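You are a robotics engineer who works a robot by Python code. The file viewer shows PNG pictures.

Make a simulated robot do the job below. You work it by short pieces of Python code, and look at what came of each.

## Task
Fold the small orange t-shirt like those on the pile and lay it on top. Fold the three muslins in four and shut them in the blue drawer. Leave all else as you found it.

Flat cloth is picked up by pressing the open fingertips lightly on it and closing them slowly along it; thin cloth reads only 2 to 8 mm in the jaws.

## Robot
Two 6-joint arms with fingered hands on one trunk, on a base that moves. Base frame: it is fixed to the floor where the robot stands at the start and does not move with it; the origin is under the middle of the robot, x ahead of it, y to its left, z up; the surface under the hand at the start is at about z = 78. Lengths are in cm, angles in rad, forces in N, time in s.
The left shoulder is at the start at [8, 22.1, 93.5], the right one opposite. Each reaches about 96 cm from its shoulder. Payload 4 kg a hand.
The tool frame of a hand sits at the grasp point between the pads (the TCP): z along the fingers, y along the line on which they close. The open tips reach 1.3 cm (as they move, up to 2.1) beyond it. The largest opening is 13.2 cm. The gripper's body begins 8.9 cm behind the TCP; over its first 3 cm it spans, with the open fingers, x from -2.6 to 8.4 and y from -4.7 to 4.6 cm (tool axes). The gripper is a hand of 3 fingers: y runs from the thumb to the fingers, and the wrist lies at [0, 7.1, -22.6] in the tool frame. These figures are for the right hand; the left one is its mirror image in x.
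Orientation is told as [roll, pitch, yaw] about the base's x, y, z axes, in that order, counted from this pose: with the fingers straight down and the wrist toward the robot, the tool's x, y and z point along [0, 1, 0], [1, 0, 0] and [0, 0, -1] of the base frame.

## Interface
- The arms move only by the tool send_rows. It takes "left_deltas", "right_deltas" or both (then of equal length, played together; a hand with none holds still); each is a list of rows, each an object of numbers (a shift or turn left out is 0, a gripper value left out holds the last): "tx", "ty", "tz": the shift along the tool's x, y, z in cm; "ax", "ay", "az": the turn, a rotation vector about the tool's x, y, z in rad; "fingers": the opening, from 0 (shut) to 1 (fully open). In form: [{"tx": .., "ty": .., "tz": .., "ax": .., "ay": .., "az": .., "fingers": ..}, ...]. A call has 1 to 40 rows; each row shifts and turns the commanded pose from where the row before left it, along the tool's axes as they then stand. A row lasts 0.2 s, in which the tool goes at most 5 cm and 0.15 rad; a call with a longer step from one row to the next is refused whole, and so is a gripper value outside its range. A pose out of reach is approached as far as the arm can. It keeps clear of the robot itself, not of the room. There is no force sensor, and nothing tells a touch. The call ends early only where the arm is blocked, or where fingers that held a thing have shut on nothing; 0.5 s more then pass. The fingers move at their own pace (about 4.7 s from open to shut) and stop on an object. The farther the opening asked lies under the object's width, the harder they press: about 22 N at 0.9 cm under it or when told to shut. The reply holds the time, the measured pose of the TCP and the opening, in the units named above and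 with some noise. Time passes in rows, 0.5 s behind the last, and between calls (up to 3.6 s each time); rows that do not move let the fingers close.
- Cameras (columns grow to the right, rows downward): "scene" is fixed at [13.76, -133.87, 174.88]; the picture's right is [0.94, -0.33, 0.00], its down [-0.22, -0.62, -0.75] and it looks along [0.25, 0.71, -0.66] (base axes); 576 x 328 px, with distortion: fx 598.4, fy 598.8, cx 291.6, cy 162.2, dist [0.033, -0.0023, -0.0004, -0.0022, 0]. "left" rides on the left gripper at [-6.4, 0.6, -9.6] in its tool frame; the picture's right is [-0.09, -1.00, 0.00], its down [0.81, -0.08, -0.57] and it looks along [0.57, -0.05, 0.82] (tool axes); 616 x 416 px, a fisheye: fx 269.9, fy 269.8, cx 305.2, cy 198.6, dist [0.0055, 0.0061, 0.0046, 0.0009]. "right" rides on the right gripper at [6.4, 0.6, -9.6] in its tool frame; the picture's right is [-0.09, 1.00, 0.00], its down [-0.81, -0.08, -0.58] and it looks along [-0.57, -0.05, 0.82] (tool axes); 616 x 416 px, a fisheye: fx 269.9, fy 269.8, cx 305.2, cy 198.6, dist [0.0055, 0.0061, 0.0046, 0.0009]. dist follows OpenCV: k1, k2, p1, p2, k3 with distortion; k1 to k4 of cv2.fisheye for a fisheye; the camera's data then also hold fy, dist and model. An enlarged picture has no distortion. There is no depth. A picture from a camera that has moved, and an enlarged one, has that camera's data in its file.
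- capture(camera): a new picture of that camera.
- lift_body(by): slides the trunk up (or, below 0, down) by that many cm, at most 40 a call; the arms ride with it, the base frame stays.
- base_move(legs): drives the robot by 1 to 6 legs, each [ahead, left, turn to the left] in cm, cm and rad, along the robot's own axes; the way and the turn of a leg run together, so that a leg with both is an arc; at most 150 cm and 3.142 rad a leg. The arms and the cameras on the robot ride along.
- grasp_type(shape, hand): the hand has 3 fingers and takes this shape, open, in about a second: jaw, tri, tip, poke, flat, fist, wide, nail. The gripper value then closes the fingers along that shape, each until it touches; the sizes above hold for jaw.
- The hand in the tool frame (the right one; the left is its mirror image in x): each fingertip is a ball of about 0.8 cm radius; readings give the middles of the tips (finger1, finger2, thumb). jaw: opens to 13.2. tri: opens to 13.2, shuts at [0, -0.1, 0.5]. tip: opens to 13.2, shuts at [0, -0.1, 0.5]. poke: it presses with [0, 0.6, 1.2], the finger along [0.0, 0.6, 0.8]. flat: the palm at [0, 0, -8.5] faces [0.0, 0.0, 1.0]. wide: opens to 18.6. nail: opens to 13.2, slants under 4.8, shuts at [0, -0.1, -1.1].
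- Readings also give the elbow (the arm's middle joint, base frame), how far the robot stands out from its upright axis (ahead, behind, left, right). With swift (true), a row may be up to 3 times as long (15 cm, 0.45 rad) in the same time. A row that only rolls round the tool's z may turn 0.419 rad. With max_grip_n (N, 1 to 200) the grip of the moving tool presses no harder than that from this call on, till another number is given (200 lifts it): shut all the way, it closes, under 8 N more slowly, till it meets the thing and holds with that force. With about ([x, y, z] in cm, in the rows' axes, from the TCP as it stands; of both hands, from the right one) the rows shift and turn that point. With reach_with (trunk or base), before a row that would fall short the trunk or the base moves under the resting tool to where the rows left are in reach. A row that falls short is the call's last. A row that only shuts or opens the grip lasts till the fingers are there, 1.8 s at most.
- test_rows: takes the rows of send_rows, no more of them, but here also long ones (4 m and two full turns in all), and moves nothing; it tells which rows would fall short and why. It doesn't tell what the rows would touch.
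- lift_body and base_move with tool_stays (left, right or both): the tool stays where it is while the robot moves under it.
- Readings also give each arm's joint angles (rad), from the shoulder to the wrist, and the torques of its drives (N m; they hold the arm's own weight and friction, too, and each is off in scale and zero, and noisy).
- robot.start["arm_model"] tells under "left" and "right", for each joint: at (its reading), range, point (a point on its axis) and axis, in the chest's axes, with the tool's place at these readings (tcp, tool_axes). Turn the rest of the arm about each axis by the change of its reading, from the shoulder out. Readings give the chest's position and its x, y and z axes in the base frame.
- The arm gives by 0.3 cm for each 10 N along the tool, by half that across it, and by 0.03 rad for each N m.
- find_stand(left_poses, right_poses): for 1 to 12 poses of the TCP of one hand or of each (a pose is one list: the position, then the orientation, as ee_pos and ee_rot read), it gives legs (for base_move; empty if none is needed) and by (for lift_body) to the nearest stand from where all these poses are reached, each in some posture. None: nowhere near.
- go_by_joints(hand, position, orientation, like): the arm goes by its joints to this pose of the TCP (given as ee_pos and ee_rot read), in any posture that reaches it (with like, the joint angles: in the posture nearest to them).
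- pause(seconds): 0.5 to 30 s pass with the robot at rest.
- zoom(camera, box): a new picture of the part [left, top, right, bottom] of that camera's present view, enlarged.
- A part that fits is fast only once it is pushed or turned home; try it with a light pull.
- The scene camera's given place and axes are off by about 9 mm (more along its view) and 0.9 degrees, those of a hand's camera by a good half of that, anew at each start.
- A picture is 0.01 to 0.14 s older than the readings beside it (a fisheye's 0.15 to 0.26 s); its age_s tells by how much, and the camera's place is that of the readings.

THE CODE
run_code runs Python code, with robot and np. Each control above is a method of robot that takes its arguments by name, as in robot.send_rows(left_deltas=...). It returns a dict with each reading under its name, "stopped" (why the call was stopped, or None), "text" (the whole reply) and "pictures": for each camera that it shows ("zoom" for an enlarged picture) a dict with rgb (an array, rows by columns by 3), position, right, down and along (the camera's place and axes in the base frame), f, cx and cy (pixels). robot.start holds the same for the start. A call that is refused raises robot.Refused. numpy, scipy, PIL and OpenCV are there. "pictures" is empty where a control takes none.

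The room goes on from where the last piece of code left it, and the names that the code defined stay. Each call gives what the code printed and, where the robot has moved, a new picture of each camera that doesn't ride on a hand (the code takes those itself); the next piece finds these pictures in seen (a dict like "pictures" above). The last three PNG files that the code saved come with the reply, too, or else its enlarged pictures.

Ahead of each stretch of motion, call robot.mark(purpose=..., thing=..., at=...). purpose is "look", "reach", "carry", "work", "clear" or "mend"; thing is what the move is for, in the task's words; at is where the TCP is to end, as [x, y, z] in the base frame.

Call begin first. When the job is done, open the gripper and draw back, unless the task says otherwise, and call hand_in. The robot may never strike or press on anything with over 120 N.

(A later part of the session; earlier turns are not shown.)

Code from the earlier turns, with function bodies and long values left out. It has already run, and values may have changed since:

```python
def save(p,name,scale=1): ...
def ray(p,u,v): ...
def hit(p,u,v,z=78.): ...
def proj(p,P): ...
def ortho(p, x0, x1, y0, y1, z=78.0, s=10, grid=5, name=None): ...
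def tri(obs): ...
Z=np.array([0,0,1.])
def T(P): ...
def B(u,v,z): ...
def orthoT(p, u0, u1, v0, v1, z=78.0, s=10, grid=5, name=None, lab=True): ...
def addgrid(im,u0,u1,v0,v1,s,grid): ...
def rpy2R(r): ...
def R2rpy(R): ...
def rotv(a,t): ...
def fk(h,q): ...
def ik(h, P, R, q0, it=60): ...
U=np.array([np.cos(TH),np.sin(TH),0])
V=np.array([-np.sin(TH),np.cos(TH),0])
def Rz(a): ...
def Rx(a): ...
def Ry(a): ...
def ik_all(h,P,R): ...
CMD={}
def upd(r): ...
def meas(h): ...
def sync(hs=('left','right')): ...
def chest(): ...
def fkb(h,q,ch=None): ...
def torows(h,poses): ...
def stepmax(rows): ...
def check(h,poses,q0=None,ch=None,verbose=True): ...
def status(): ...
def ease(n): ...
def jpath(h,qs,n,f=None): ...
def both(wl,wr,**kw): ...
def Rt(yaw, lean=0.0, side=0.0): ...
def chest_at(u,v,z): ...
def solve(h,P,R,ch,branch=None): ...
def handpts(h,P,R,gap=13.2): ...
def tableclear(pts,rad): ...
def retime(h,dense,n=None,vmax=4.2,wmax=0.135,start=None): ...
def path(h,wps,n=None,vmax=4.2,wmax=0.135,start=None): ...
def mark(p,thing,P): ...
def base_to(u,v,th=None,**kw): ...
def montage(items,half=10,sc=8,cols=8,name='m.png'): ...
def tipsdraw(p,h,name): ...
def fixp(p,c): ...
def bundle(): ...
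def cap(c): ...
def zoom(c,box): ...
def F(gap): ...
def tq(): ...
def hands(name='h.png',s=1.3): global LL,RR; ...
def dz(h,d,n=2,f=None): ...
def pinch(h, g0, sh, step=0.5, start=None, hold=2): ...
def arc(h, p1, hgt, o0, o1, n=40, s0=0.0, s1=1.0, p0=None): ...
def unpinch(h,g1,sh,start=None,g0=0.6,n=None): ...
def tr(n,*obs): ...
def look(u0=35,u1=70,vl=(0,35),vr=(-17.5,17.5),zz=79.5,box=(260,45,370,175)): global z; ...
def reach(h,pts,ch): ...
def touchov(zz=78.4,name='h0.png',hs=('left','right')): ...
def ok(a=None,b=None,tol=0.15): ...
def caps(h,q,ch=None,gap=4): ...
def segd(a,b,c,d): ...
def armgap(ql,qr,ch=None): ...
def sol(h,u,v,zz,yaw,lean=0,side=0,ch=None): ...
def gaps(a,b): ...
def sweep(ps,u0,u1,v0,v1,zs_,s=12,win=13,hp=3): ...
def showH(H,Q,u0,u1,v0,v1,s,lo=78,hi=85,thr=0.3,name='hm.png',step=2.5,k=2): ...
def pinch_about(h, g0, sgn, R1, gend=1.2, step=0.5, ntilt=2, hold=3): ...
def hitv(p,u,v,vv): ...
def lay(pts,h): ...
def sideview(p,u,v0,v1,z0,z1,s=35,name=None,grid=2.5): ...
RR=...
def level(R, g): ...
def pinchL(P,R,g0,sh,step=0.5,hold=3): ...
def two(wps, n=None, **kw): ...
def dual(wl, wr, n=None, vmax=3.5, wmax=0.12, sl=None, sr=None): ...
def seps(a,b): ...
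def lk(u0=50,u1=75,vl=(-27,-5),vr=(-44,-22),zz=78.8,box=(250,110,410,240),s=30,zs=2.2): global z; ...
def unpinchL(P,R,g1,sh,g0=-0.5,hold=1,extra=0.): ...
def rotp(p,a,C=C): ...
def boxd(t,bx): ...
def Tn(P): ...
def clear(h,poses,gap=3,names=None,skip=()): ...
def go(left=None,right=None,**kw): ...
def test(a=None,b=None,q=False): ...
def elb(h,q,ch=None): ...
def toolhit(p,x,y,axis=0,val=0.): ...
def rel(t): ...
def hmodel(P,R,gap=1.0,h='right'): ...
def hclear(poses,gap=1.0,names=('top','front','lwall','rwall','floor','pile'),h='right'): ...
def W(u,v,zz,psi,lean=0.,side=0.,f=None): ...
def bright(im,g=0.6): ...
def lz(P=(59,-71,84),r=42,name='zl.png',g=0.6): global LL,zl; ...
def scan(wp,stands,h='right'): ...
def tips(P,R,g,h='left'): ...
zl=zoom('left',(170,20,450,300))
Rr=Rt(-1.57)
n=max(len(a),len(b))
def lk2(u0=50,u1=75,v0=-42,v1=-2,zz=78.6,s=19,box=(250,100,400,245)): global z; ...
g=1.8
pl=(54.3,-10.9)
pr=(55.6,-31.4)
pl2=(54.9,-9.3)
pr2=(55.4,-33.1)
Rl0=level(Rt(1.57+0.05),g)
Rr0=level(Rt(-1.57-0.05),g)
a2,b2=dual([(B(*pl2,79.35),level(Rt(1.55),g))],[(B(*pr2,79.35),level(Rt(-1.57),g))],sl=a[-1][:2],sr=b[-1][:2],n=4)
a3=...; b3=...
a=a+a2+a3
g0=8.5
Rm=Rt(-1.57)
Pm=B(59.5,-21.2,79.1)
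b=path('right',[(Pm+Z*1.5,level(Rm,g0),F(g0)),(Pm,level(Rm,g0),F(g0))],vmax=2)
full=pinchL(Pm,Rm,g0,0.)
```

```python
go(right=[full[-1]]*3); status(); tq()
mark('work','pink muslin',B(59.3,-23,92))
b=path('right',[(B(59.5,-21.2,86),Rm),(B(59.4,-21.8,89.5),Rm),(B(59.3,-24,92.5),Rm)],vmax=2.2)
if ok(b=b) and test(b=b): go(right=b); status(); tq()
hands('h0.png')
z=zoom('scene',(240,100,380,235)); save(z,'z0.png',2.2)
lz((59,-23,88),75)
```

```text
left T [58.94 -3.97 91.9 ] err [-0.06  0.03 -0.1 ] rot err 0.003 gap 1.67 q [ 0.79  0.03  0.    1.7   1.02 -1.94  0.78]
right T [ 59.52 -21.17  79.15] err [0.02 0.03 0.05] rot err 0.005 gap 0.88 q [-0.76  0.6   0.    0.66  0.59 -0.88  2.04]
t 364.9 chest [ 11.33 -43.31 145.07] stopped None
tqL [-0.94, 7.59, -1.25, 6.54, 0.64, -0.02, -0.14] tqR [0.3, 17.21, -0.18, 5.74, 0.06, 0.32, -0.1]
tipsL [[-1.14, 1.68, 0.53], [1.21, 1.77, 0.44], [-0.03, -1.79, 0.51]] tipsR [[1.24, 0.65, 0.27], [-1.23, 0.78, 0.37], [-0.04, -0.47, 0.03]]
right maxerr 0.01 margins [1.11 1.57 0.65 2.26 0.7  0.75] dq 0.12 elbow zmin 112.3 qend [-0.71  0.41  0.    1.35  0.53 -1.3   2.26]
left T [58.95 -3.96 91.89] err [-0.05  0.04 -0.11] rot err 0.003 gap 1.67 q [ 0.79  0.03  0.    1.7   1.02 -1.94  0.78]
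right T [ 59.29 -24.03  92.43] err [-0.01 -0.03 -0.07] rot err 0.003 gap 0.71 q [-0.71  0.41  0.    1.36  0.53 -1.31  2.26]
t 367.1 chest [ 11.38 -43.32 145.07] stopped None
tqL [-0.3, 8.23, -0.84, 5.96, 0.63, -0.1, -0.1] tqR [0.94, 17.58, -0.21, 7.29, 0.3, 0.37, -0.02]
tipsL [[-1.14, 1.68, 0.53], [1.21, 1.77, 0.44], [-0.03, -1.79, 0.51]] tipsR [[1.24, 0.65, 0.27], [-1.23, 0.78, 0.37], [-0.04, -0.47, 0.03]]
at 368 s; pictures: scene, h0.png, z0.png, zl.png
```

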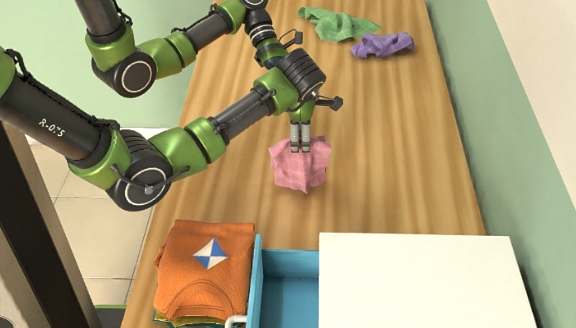

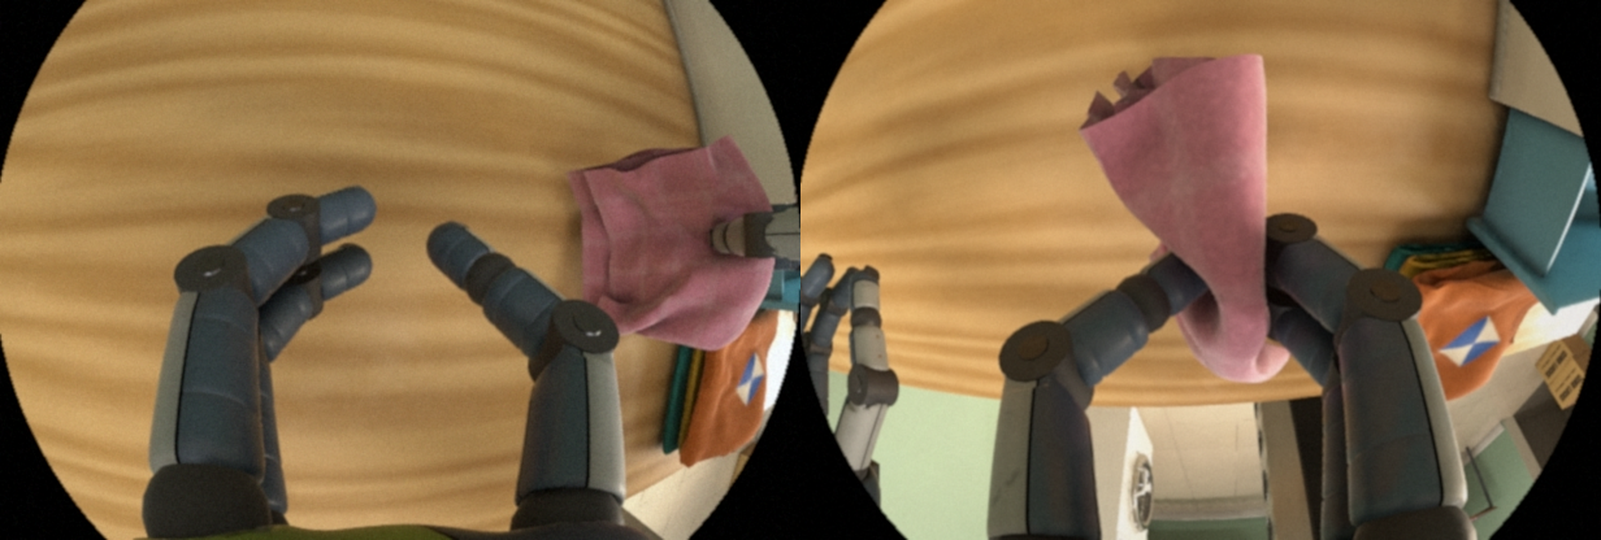

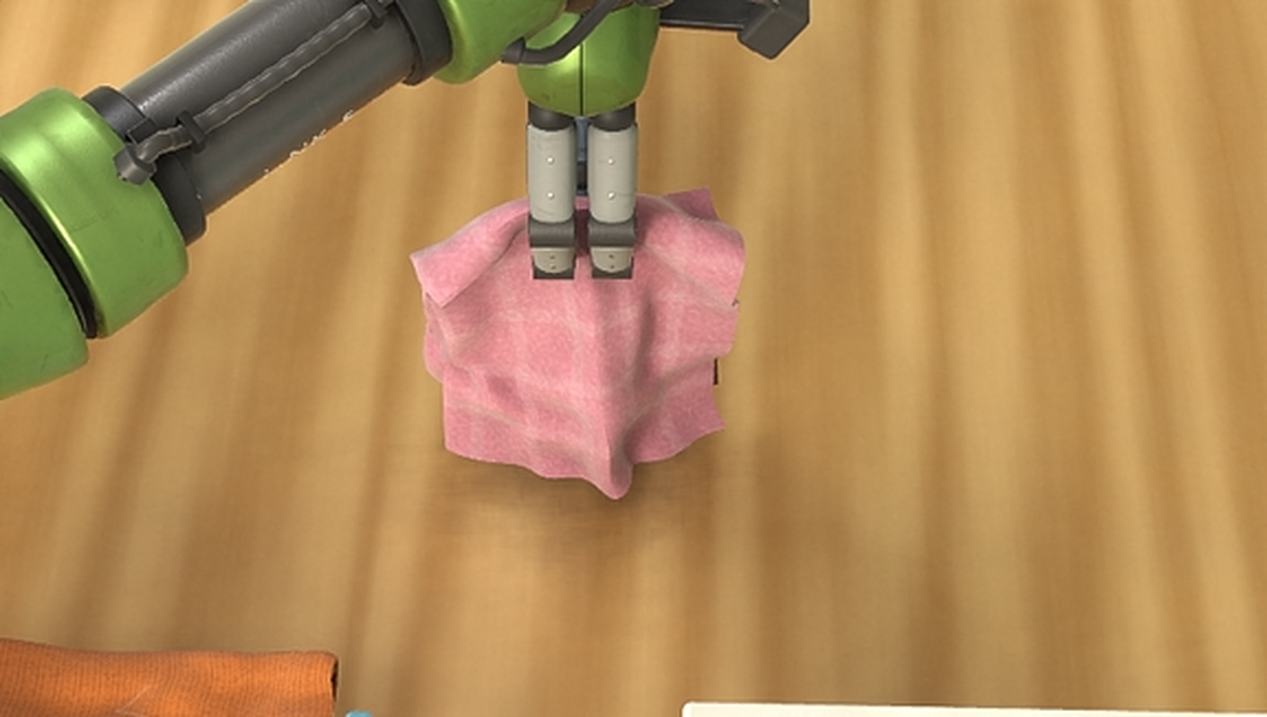

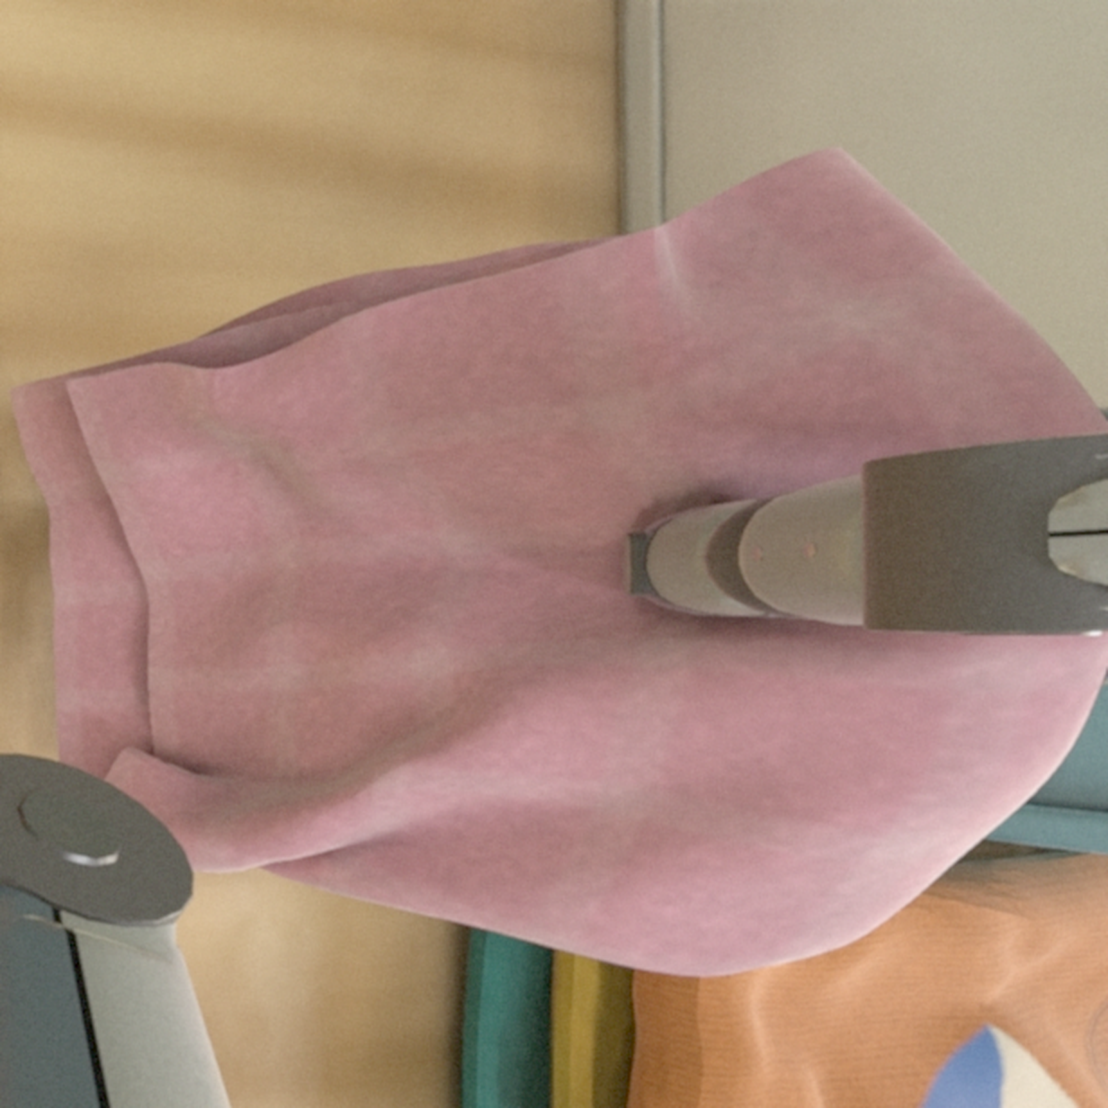

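```python
P,R=meas('right')
print(rel(tr('far bottom L',(zl,15/1.8,392/1.8),(RR,(1098-801)/1.3,92/1.3))), rel(hitv(z,446/2.2,450/2.2,-23.5)),rel(hitv(z,724/2.2,430/2.2,-22.5)),rel(hitv(z,617/2.2,498/2.2,-27)))
wp=[W(57,-62,104.5,1.05,0.03),W(57,-62,99,1.05,0.03),W(59.4,-62,92.3,0.0,0,0.25),W(59.5,-65,90.5,0,0.0,0.5),W(60,-71,86.7,0,0.15,0.55),W(61.4,-76.5,83.4,0,0.37,0.42),W(61.4,-79.5,83.6,0,0.37,0.42)]
scan(wp,((11,-43.4,154),(11,-43.4,152),(11,-48,154)))
```

```text
far bottom L [ 64.16 -18.94  82.56] [0.04 0.04]
[ 4.9  5.1 -9.9] [ -6.1   0.5 -12.4] [  5.8   1.5 -12. ] [  1.3  -3.  -11.7]
(11, -43.4, 154)  0.0/0.35(5)/16 0.0/0.41(5)/15 0.0/0.28(4)/23 0.0/0.17(4)/28 0.0/0.20(4)/31 0.0/0.35(4)/32 0.0/0.33(4)/34
(11, -43.4, 152)  0.0/0.33(5)/16 0.0/0.39(5)/15 0.0/0.24(4)/23 0.0/0.14(4)/27 0.0/0.16(4)/30 0.0/0.31(4)/30 0.0/0.28(4)/32
(11, -48, 154)  0.0/0.22(5)/16 0.0/0.27(5)/15 0.0/0.36(4)/22 0.0/0.25(4)/26 0.0/0.26(4)/28 0.0/0.40(4)/28 0.0/0.36(4)/30
at 368 s; pictures: none, as the robot has not moved
```

```python
mark('carry','pink muslin',B(61.4,-76.5,83.4))
upd(robot.lift_body(by=9.5)); sync()
b=path('right',[W(58.5,-42,105.5,0.4,0.02),W(56.8,-58,106,1.0,0.03),W(56.1,-67,105,1.3,0.03)],vmax=3.3)
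a=path('left',[(B(52.3,-33.7,101.5),Rt(1.5,0.3,-0.7),F(1.3))],n=len(b)-5); a=[CMD['left']+(None,)]*5+a
print(gaps(a,b),len(b))
if ok(a,b) and test(a,b): go(left=a,right=b); status()
hands('h0.png'); lz((58,-66,94),60)
```

```text
(9.3, 7, 7) 16
left maxerr 0.01 margins [1.08 0.88 0.72 1.45 0.07 1.72] dq 0.08 elbow zmin 116.9 qend [ 0.25 -0.27  0.    1.84  1.41 -1.64  1.28]
right maxerr 0.01 margins [1.17 0.97 0.39 2.33 0.58 0.23] dq 0.11 elbow zmin 116.9 qend [ 0.12 -0.18  0.    2.17  0.26 -1.3   2.77]
left T [ 52.26 -33.72 101.54] err [-0.04 -0.02  0.04] rot err 0.005 gap 1.29 q [ 0.26 -0.27  0.    1.84  1.41 -1.65  1.28]
right T [ 56.03 -67.02 104.93] err [-0.07 -0.02 -0.07] rot err 0.003 gap 0.7 q [ 0.11 -0.19  0.    2.18  0.26 -1.3   2.77]
t 374.6 chest [ 11.26 -43.53 154.55] stopped None
at 375 s; pictures: scene, h0.png, zl.png
```

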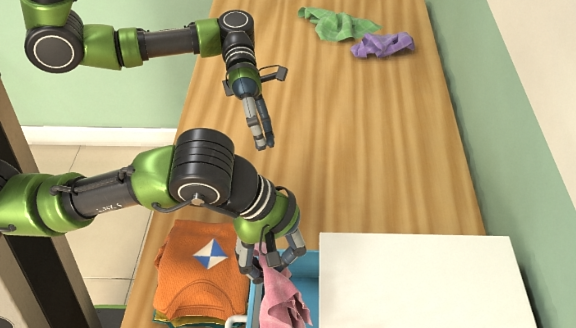

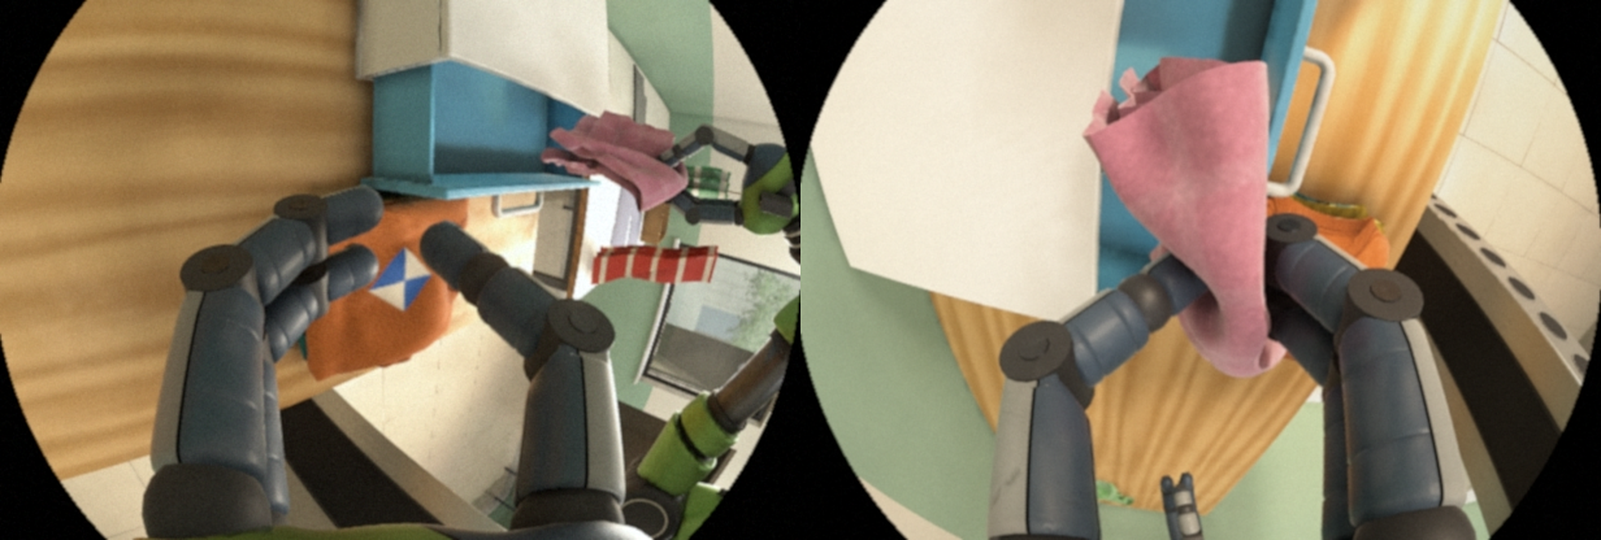

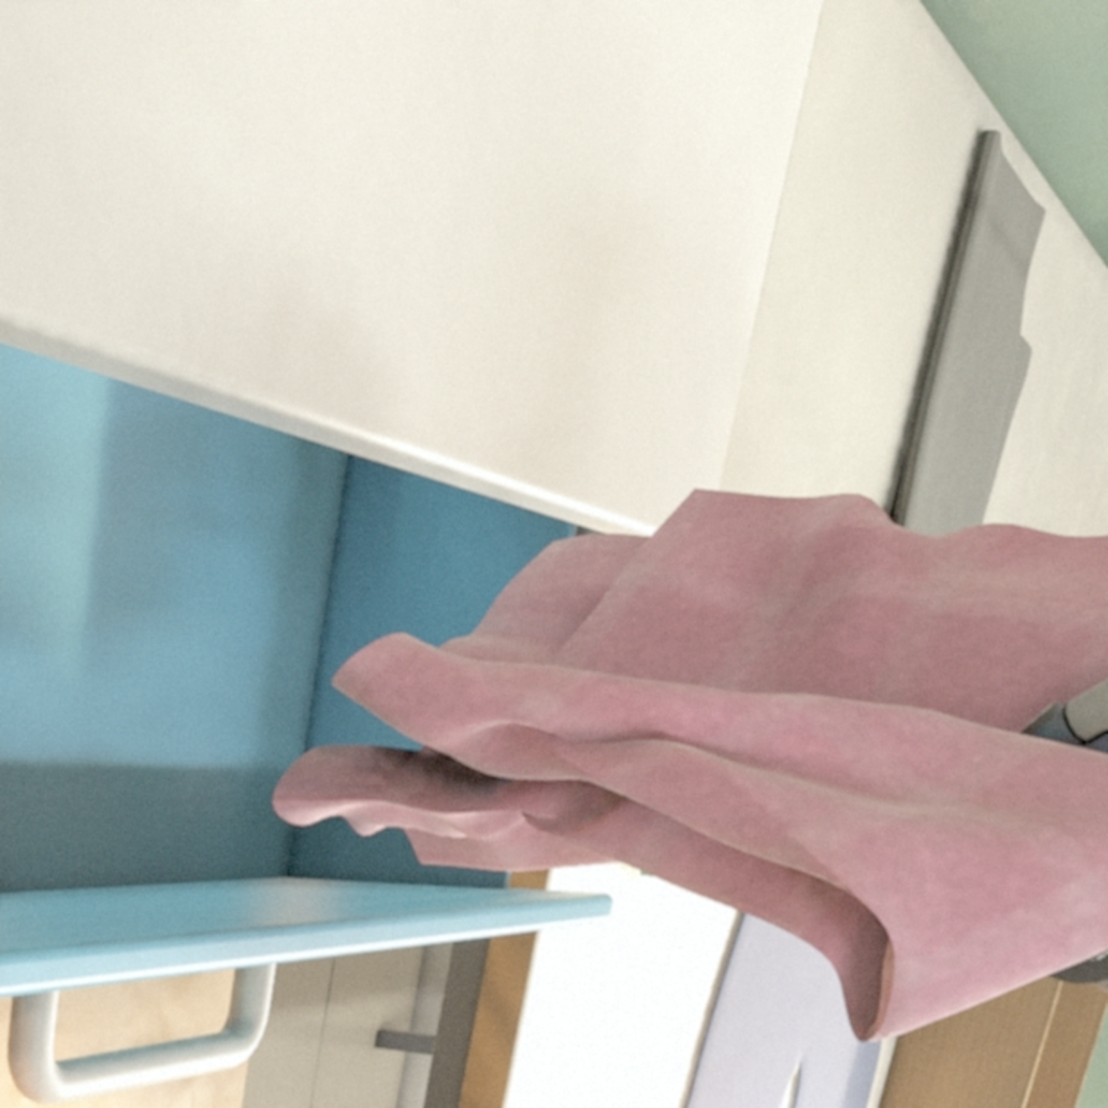

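```python
tr('far corner',(zl,697/1.8,490/1.8),(RR,(1103-801)/1.3,91/1.3))
print(hitv(zl,420/1.8,863/1.8,-69),hitv(zl,273/1.8,800/1.8,-61))
b=path('right',[W(55.9,-66.3,99.8,1.3,0.03),W(56.3,-64.8,96.3,0.92,0.02),W(57.4,-63.3,94.0,0.45,0.0,0.05),W(59.4,-62.3,92.8,0.02,0,0.25)],vmax=2.0,wmax=0.11)
print(hclear(b))
if ok(b=b) and test(b=b): go(right=b); status()
hands('h0.png'); lz((59,-63,86),52)
```

```text
far corner [ 61.63 -70.69  97.11] [0.09 0.09]
[ 53.36 -69.    93.13] [ 54.99 -61.    93.02]
{'top': (1.5, 16, 0), 'front': (3.1, 10, 10), 'lwall': (10.8, 16, 20), 'rwall': (21.0, 15, 5), 'floor': (10.6, 16, 0), 'pile': (7.5, 11, 10)}
right maxerr 0.01 margins [1.64 0.93 0.41 1.93 0.28 0.23] dq 0.13 elbow zmin 116.9 qend [ 0.22  0.09  0.    1.45  0.93 -1.72  1.43]
left T [ 52.26 -33.72 101.55] err [-0.04 -0.02  0.05] rot err 0.005 gap 1.29 q [ 0.26 -0.27  0.    1.84  1.41 -1.65  1.28]
right T [ 59.28 -62.32  92.78] err [-0.12 -0.02 -0.02] rot err 0.003 gap 0.7 q [ 0.23  0.08  0.    1.47  0.94 -1.73  1.44]
t 378.5 chest [ 11.34 -43.55 154.55] stopped None
at 379 s; pictures: scene, h0.png, zl.png
```

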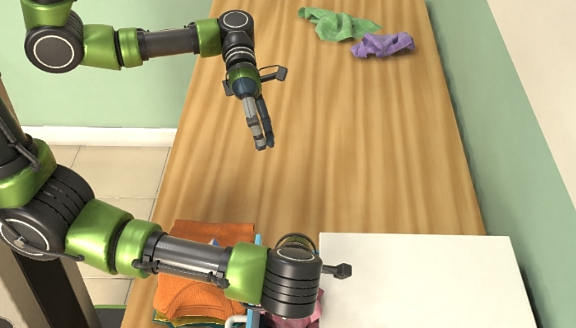

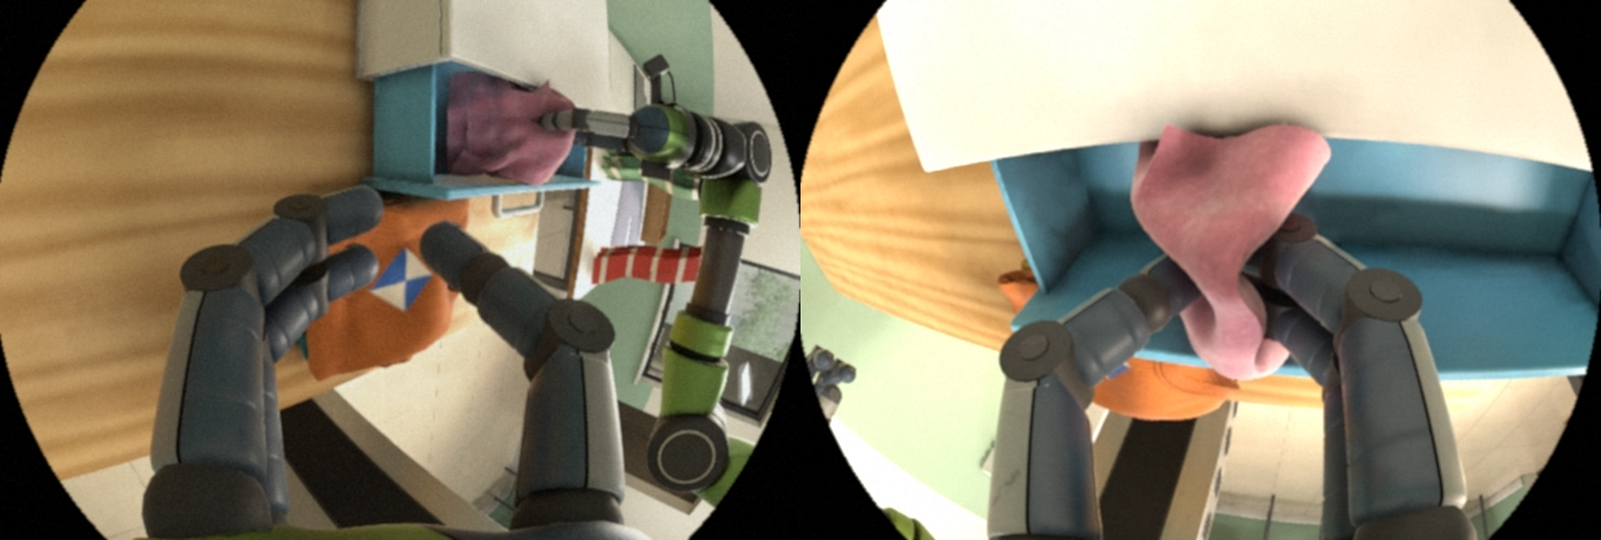

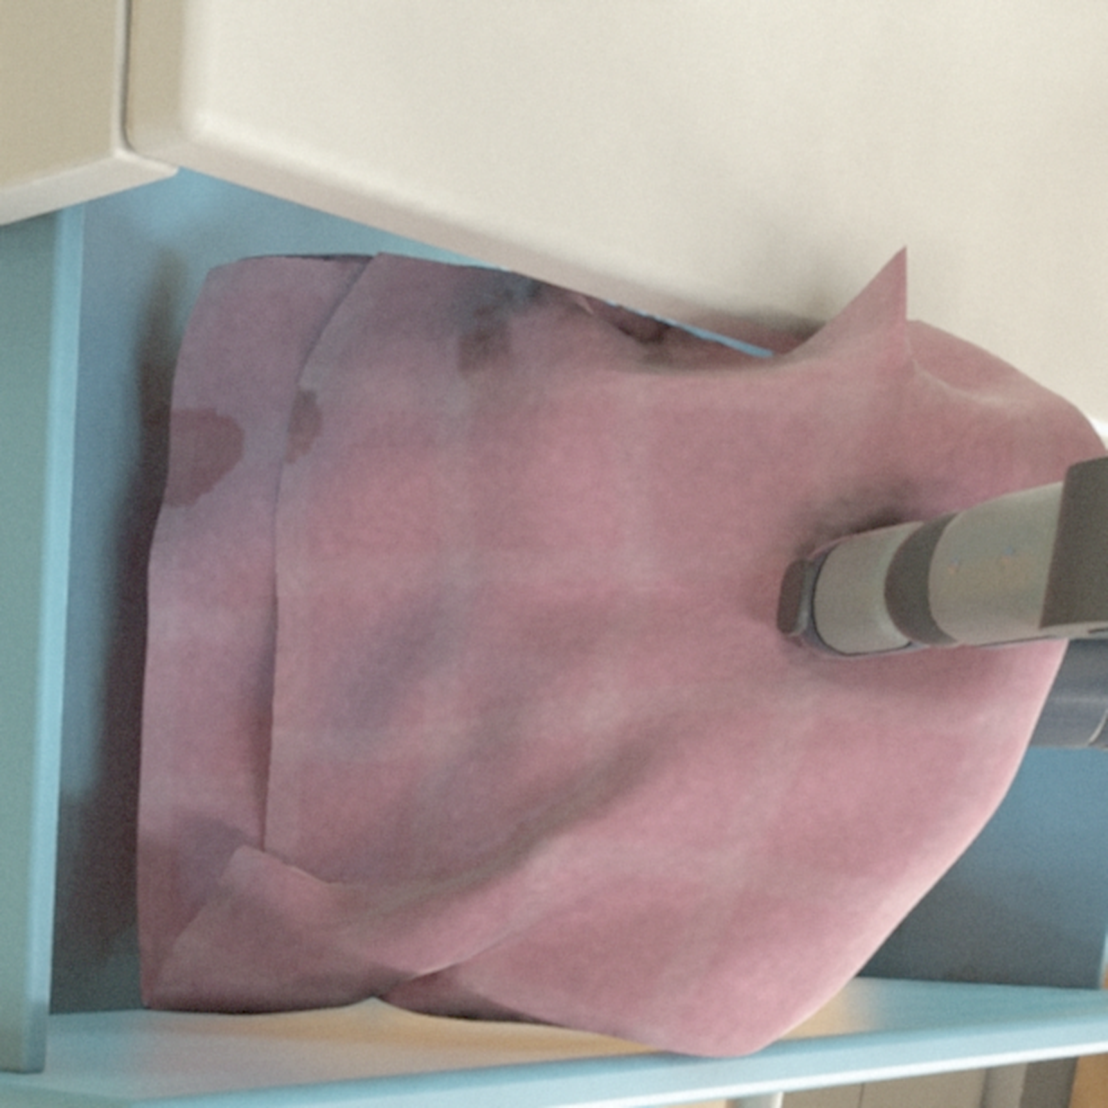

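```python
b=path('right',[W(59.5,-65,90.7,0,0.0,0.48),W(59.8,-68.7,88.3,0,0.07,0.55),W(60.3,-72.5,85.8,0,0.22,0.54),W(61.3,-76,83.7,0,0.35,0.45)],vmax=1.7,wmax=0.08)
print(hclear(b))
if ok(b=b) and test(b=b): go(right=b); status()
hands('h0.png'); lz((60,-72,82.5),42)
```

```text
{'top': (0.7, 12, 44), 'front': (0.9, 12, 58), 'lwall': (11.0, 0, 20), 'rwall': (4.5, 12, 40), 'floor': (0.9, 12, 10), 'pile': (7.7, 2, 10)}
right maxerr 0.01 margins [1.22 1.24 0.68 1.76 0.17 1.58] dq 0.12 elbow zmin 117.6 qend [ 0.65  0.33  0.    0.71  1.06 -1.67  0.61]
left T [ 52.25 -33.77 101.6 ] err [-0.05 -0.07  0.1 ] rot err 0.005 gap 1.29 q [ 0.26 -0.27  0.    1.84  1.41 -1.65  1.28]
right T [ 61.18 -75.97  83.65] err [-0.12  0.03 -0.05] rot err 0.004 gap 0.68 q [ 0.65  0.31  0.    0.74  1.06 -1.68  0.62]
t 382.0 chest [ 11.32 -43.62 154.55] stopped None
at 382 s; pictures: scene, h0.png, zl.png
```

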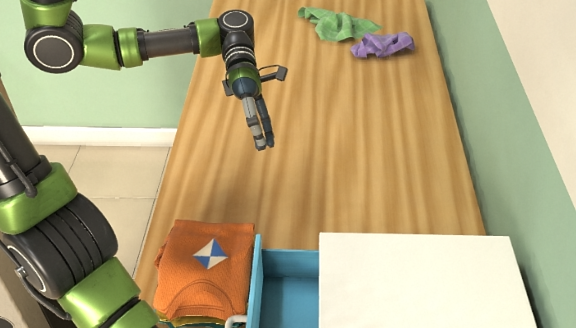

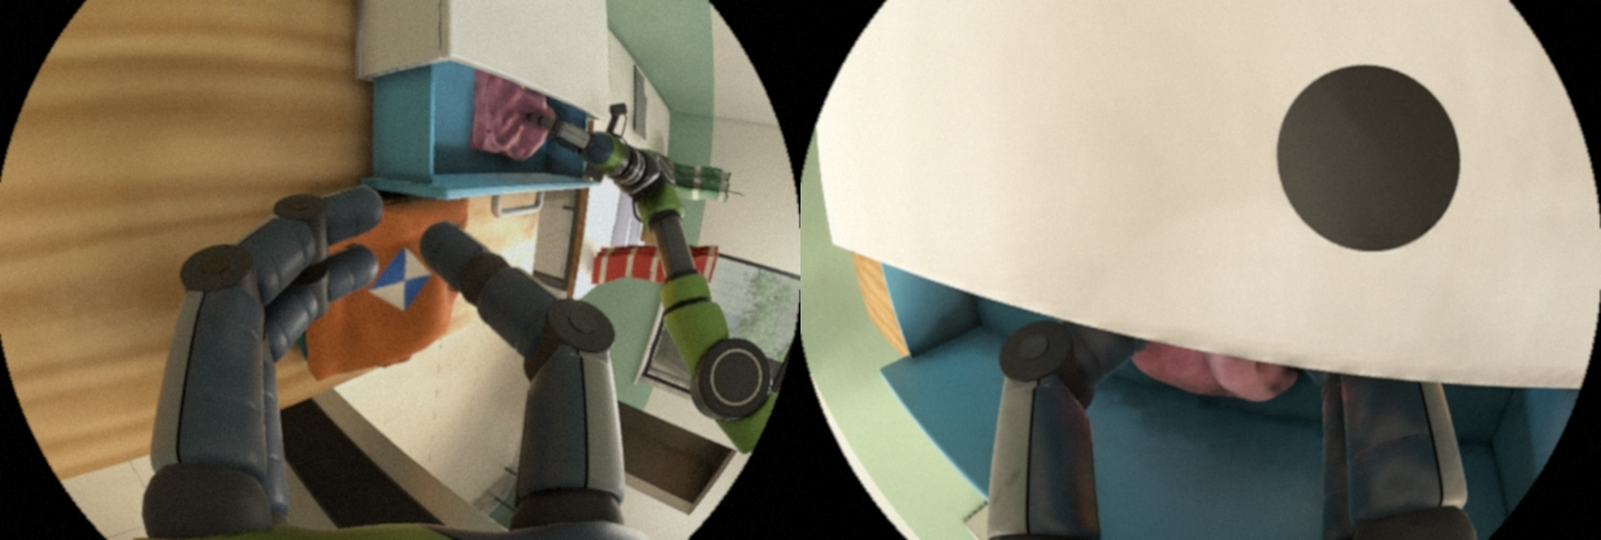

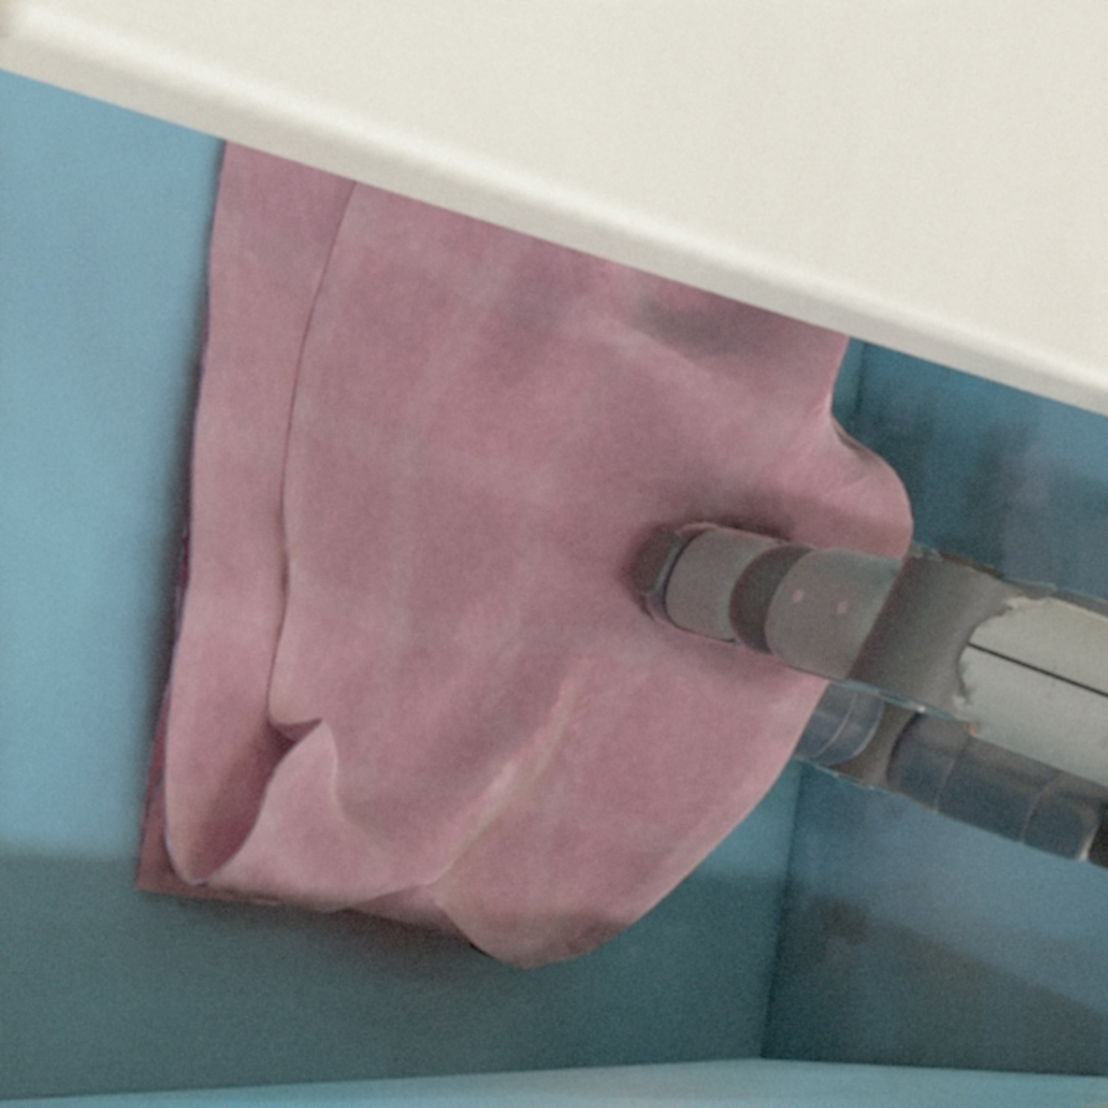

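```python
print([T(hit(zl,x/1.8,y/1.8,81.2)) for x,y in ((138,888),(190,500),(225,145),(290,450),(355,185))])
b=path('right',[W(61.4,-77.0,83.5,0,0.36,0.44,0.)],n=2)
b+=path('right',[W(61.4,-78.4,83.8,0,0.36,0.42,F(4.5))],n=8,start=b[-1][:2])
b2=path('right',[W(61.0,-79.5,85.5,0,0.3,0.36,None),W(59.6,-80,89.5,0,0.15,0.25,None),W(58,-78,94.5,0,0.15,0.1,None),W(57,-74,98,0.15,0.2,0.0,None)],start=b[-1][:2],vmax=2.2,wmax=0.1)
print(hclear(b,4.5),hclear(b2,4.5))
mark('clear','pink muslin',b2[-1][0])
if ok(b=b+b2) and test(b=b+b2): go(right=b+b2); status()
hands('h0.png'); lz((60,-74,82),42)
zr=zoom('right',(180,20,480,300)); save(bright(zr['rgb'],0.7),'zr.png',1.6)
```

```text
[array([ 55.47, -64.06,  81.2 ]), array([ 61.46, -64.78,  81.2 ]), array([ 66.55, -65.08,  81.2 ]), array([ 62.43, -67.42,  81.2 ]), array([ 66.51, -68.67,  81.2 ])]
{'top': (0.6, 1, 44), 'front': (0.8, 0, 58), 'lwall': (22.2, 0, 25), 'rwall': (2.1, 9, 5), 'floor': (-0.0, 2, 10), 'pile': (13.3, 0, 25)} {'top': (1.5, 3, 1), 'front': (1.5, 0, 58), 'lwall': (21.9, 9, 22), 'rwall': (1.1, 1, 5), 'floor': (0.8, 0, 10), 'pile': (14.7, 9, 20)}
right maxerr 0.02 margins [1.19 1.09 0.64 1.8  0.12 1.64] dq 0.17 elbow zmin 116.9 qend [ 0.44 -0.06  0.    1.83  0.77 -1.76  1.36]
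left T [ 52.28 -33.74 101.58] err [-0.02 -0.04  0.08] rot err 0.005 gap 1.29 q [ 0.26 -0.27  0.    1.84  1.41 -1.65  1.28]
right T [ 56.96 -73.97  97.92] err [-0.04  0.03 -0.08] rot err 0.003 gap 4.61 q [ 0.45 -0.07  0.    1.83  0.77 -1.76  1.36]
t 387.2 chest [ 11.3  -43.57 154.55] stopped None
at 387 s; pictures: scene, h0.png, zl.png, zr.png
```

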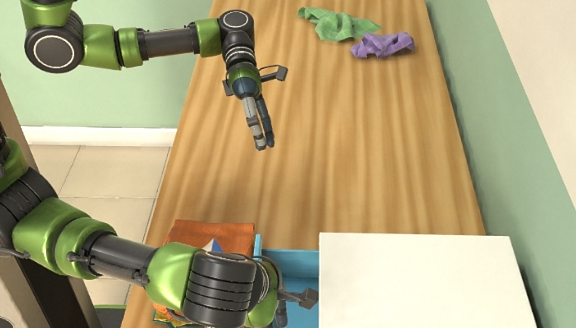

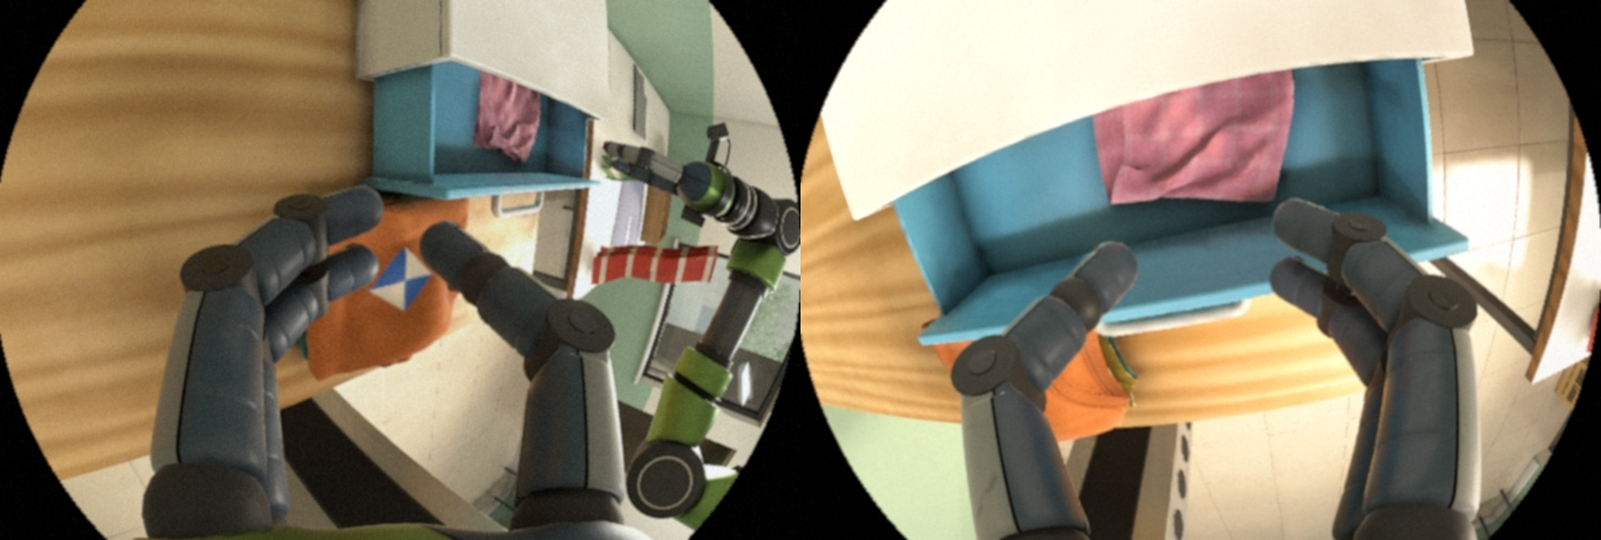

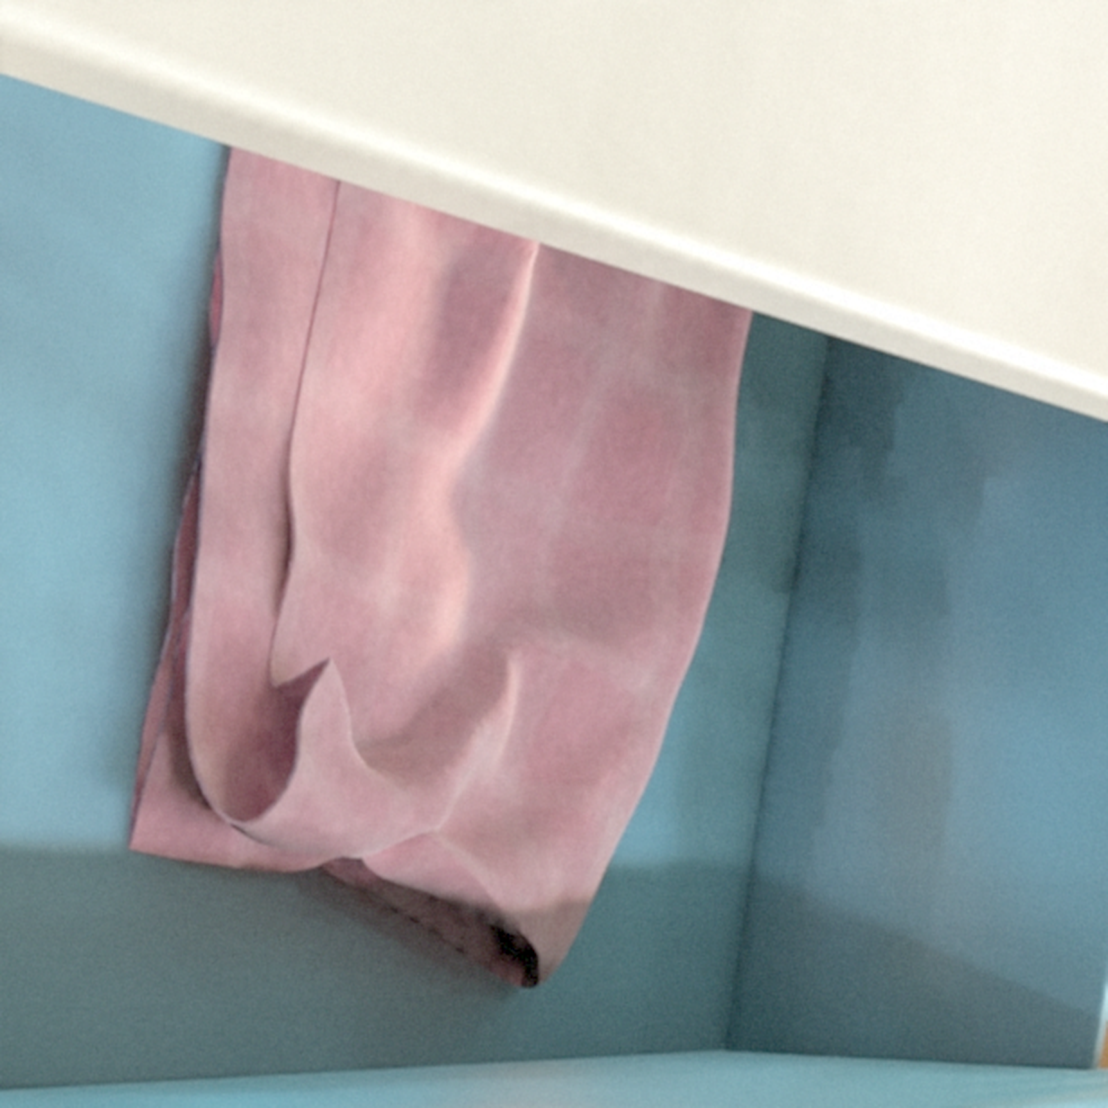

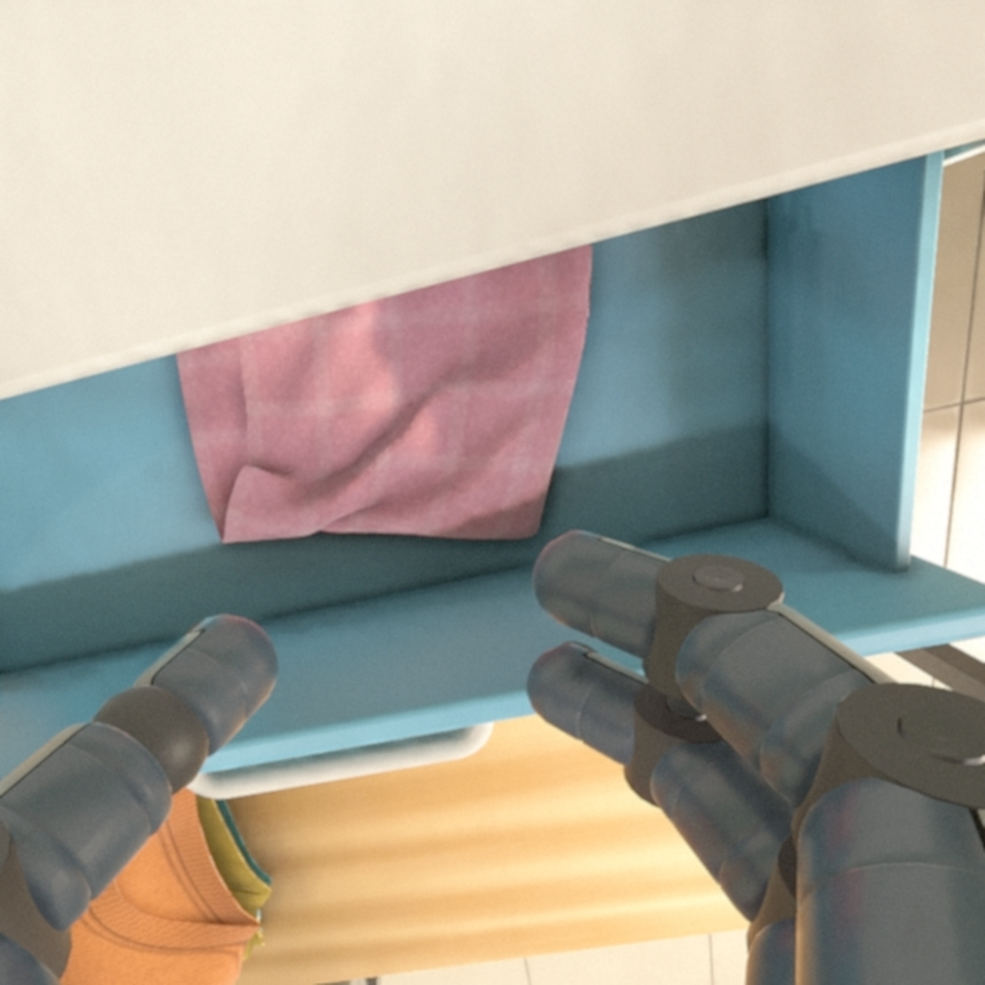

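```python
orthoT(RR,50,72,-90,-48,z=81.5,s=25,grid=2.5,name='o1.png')
zg=zoom('scene',(290,1,385,50)); save(zg,'zg.png',2.4)
zp=zoom('scene',(340,20,425,66)); save(zp,'zp.png',2.4)
```

```text
at 387 s; pictures: o1.png, zg.png, zp.png
```

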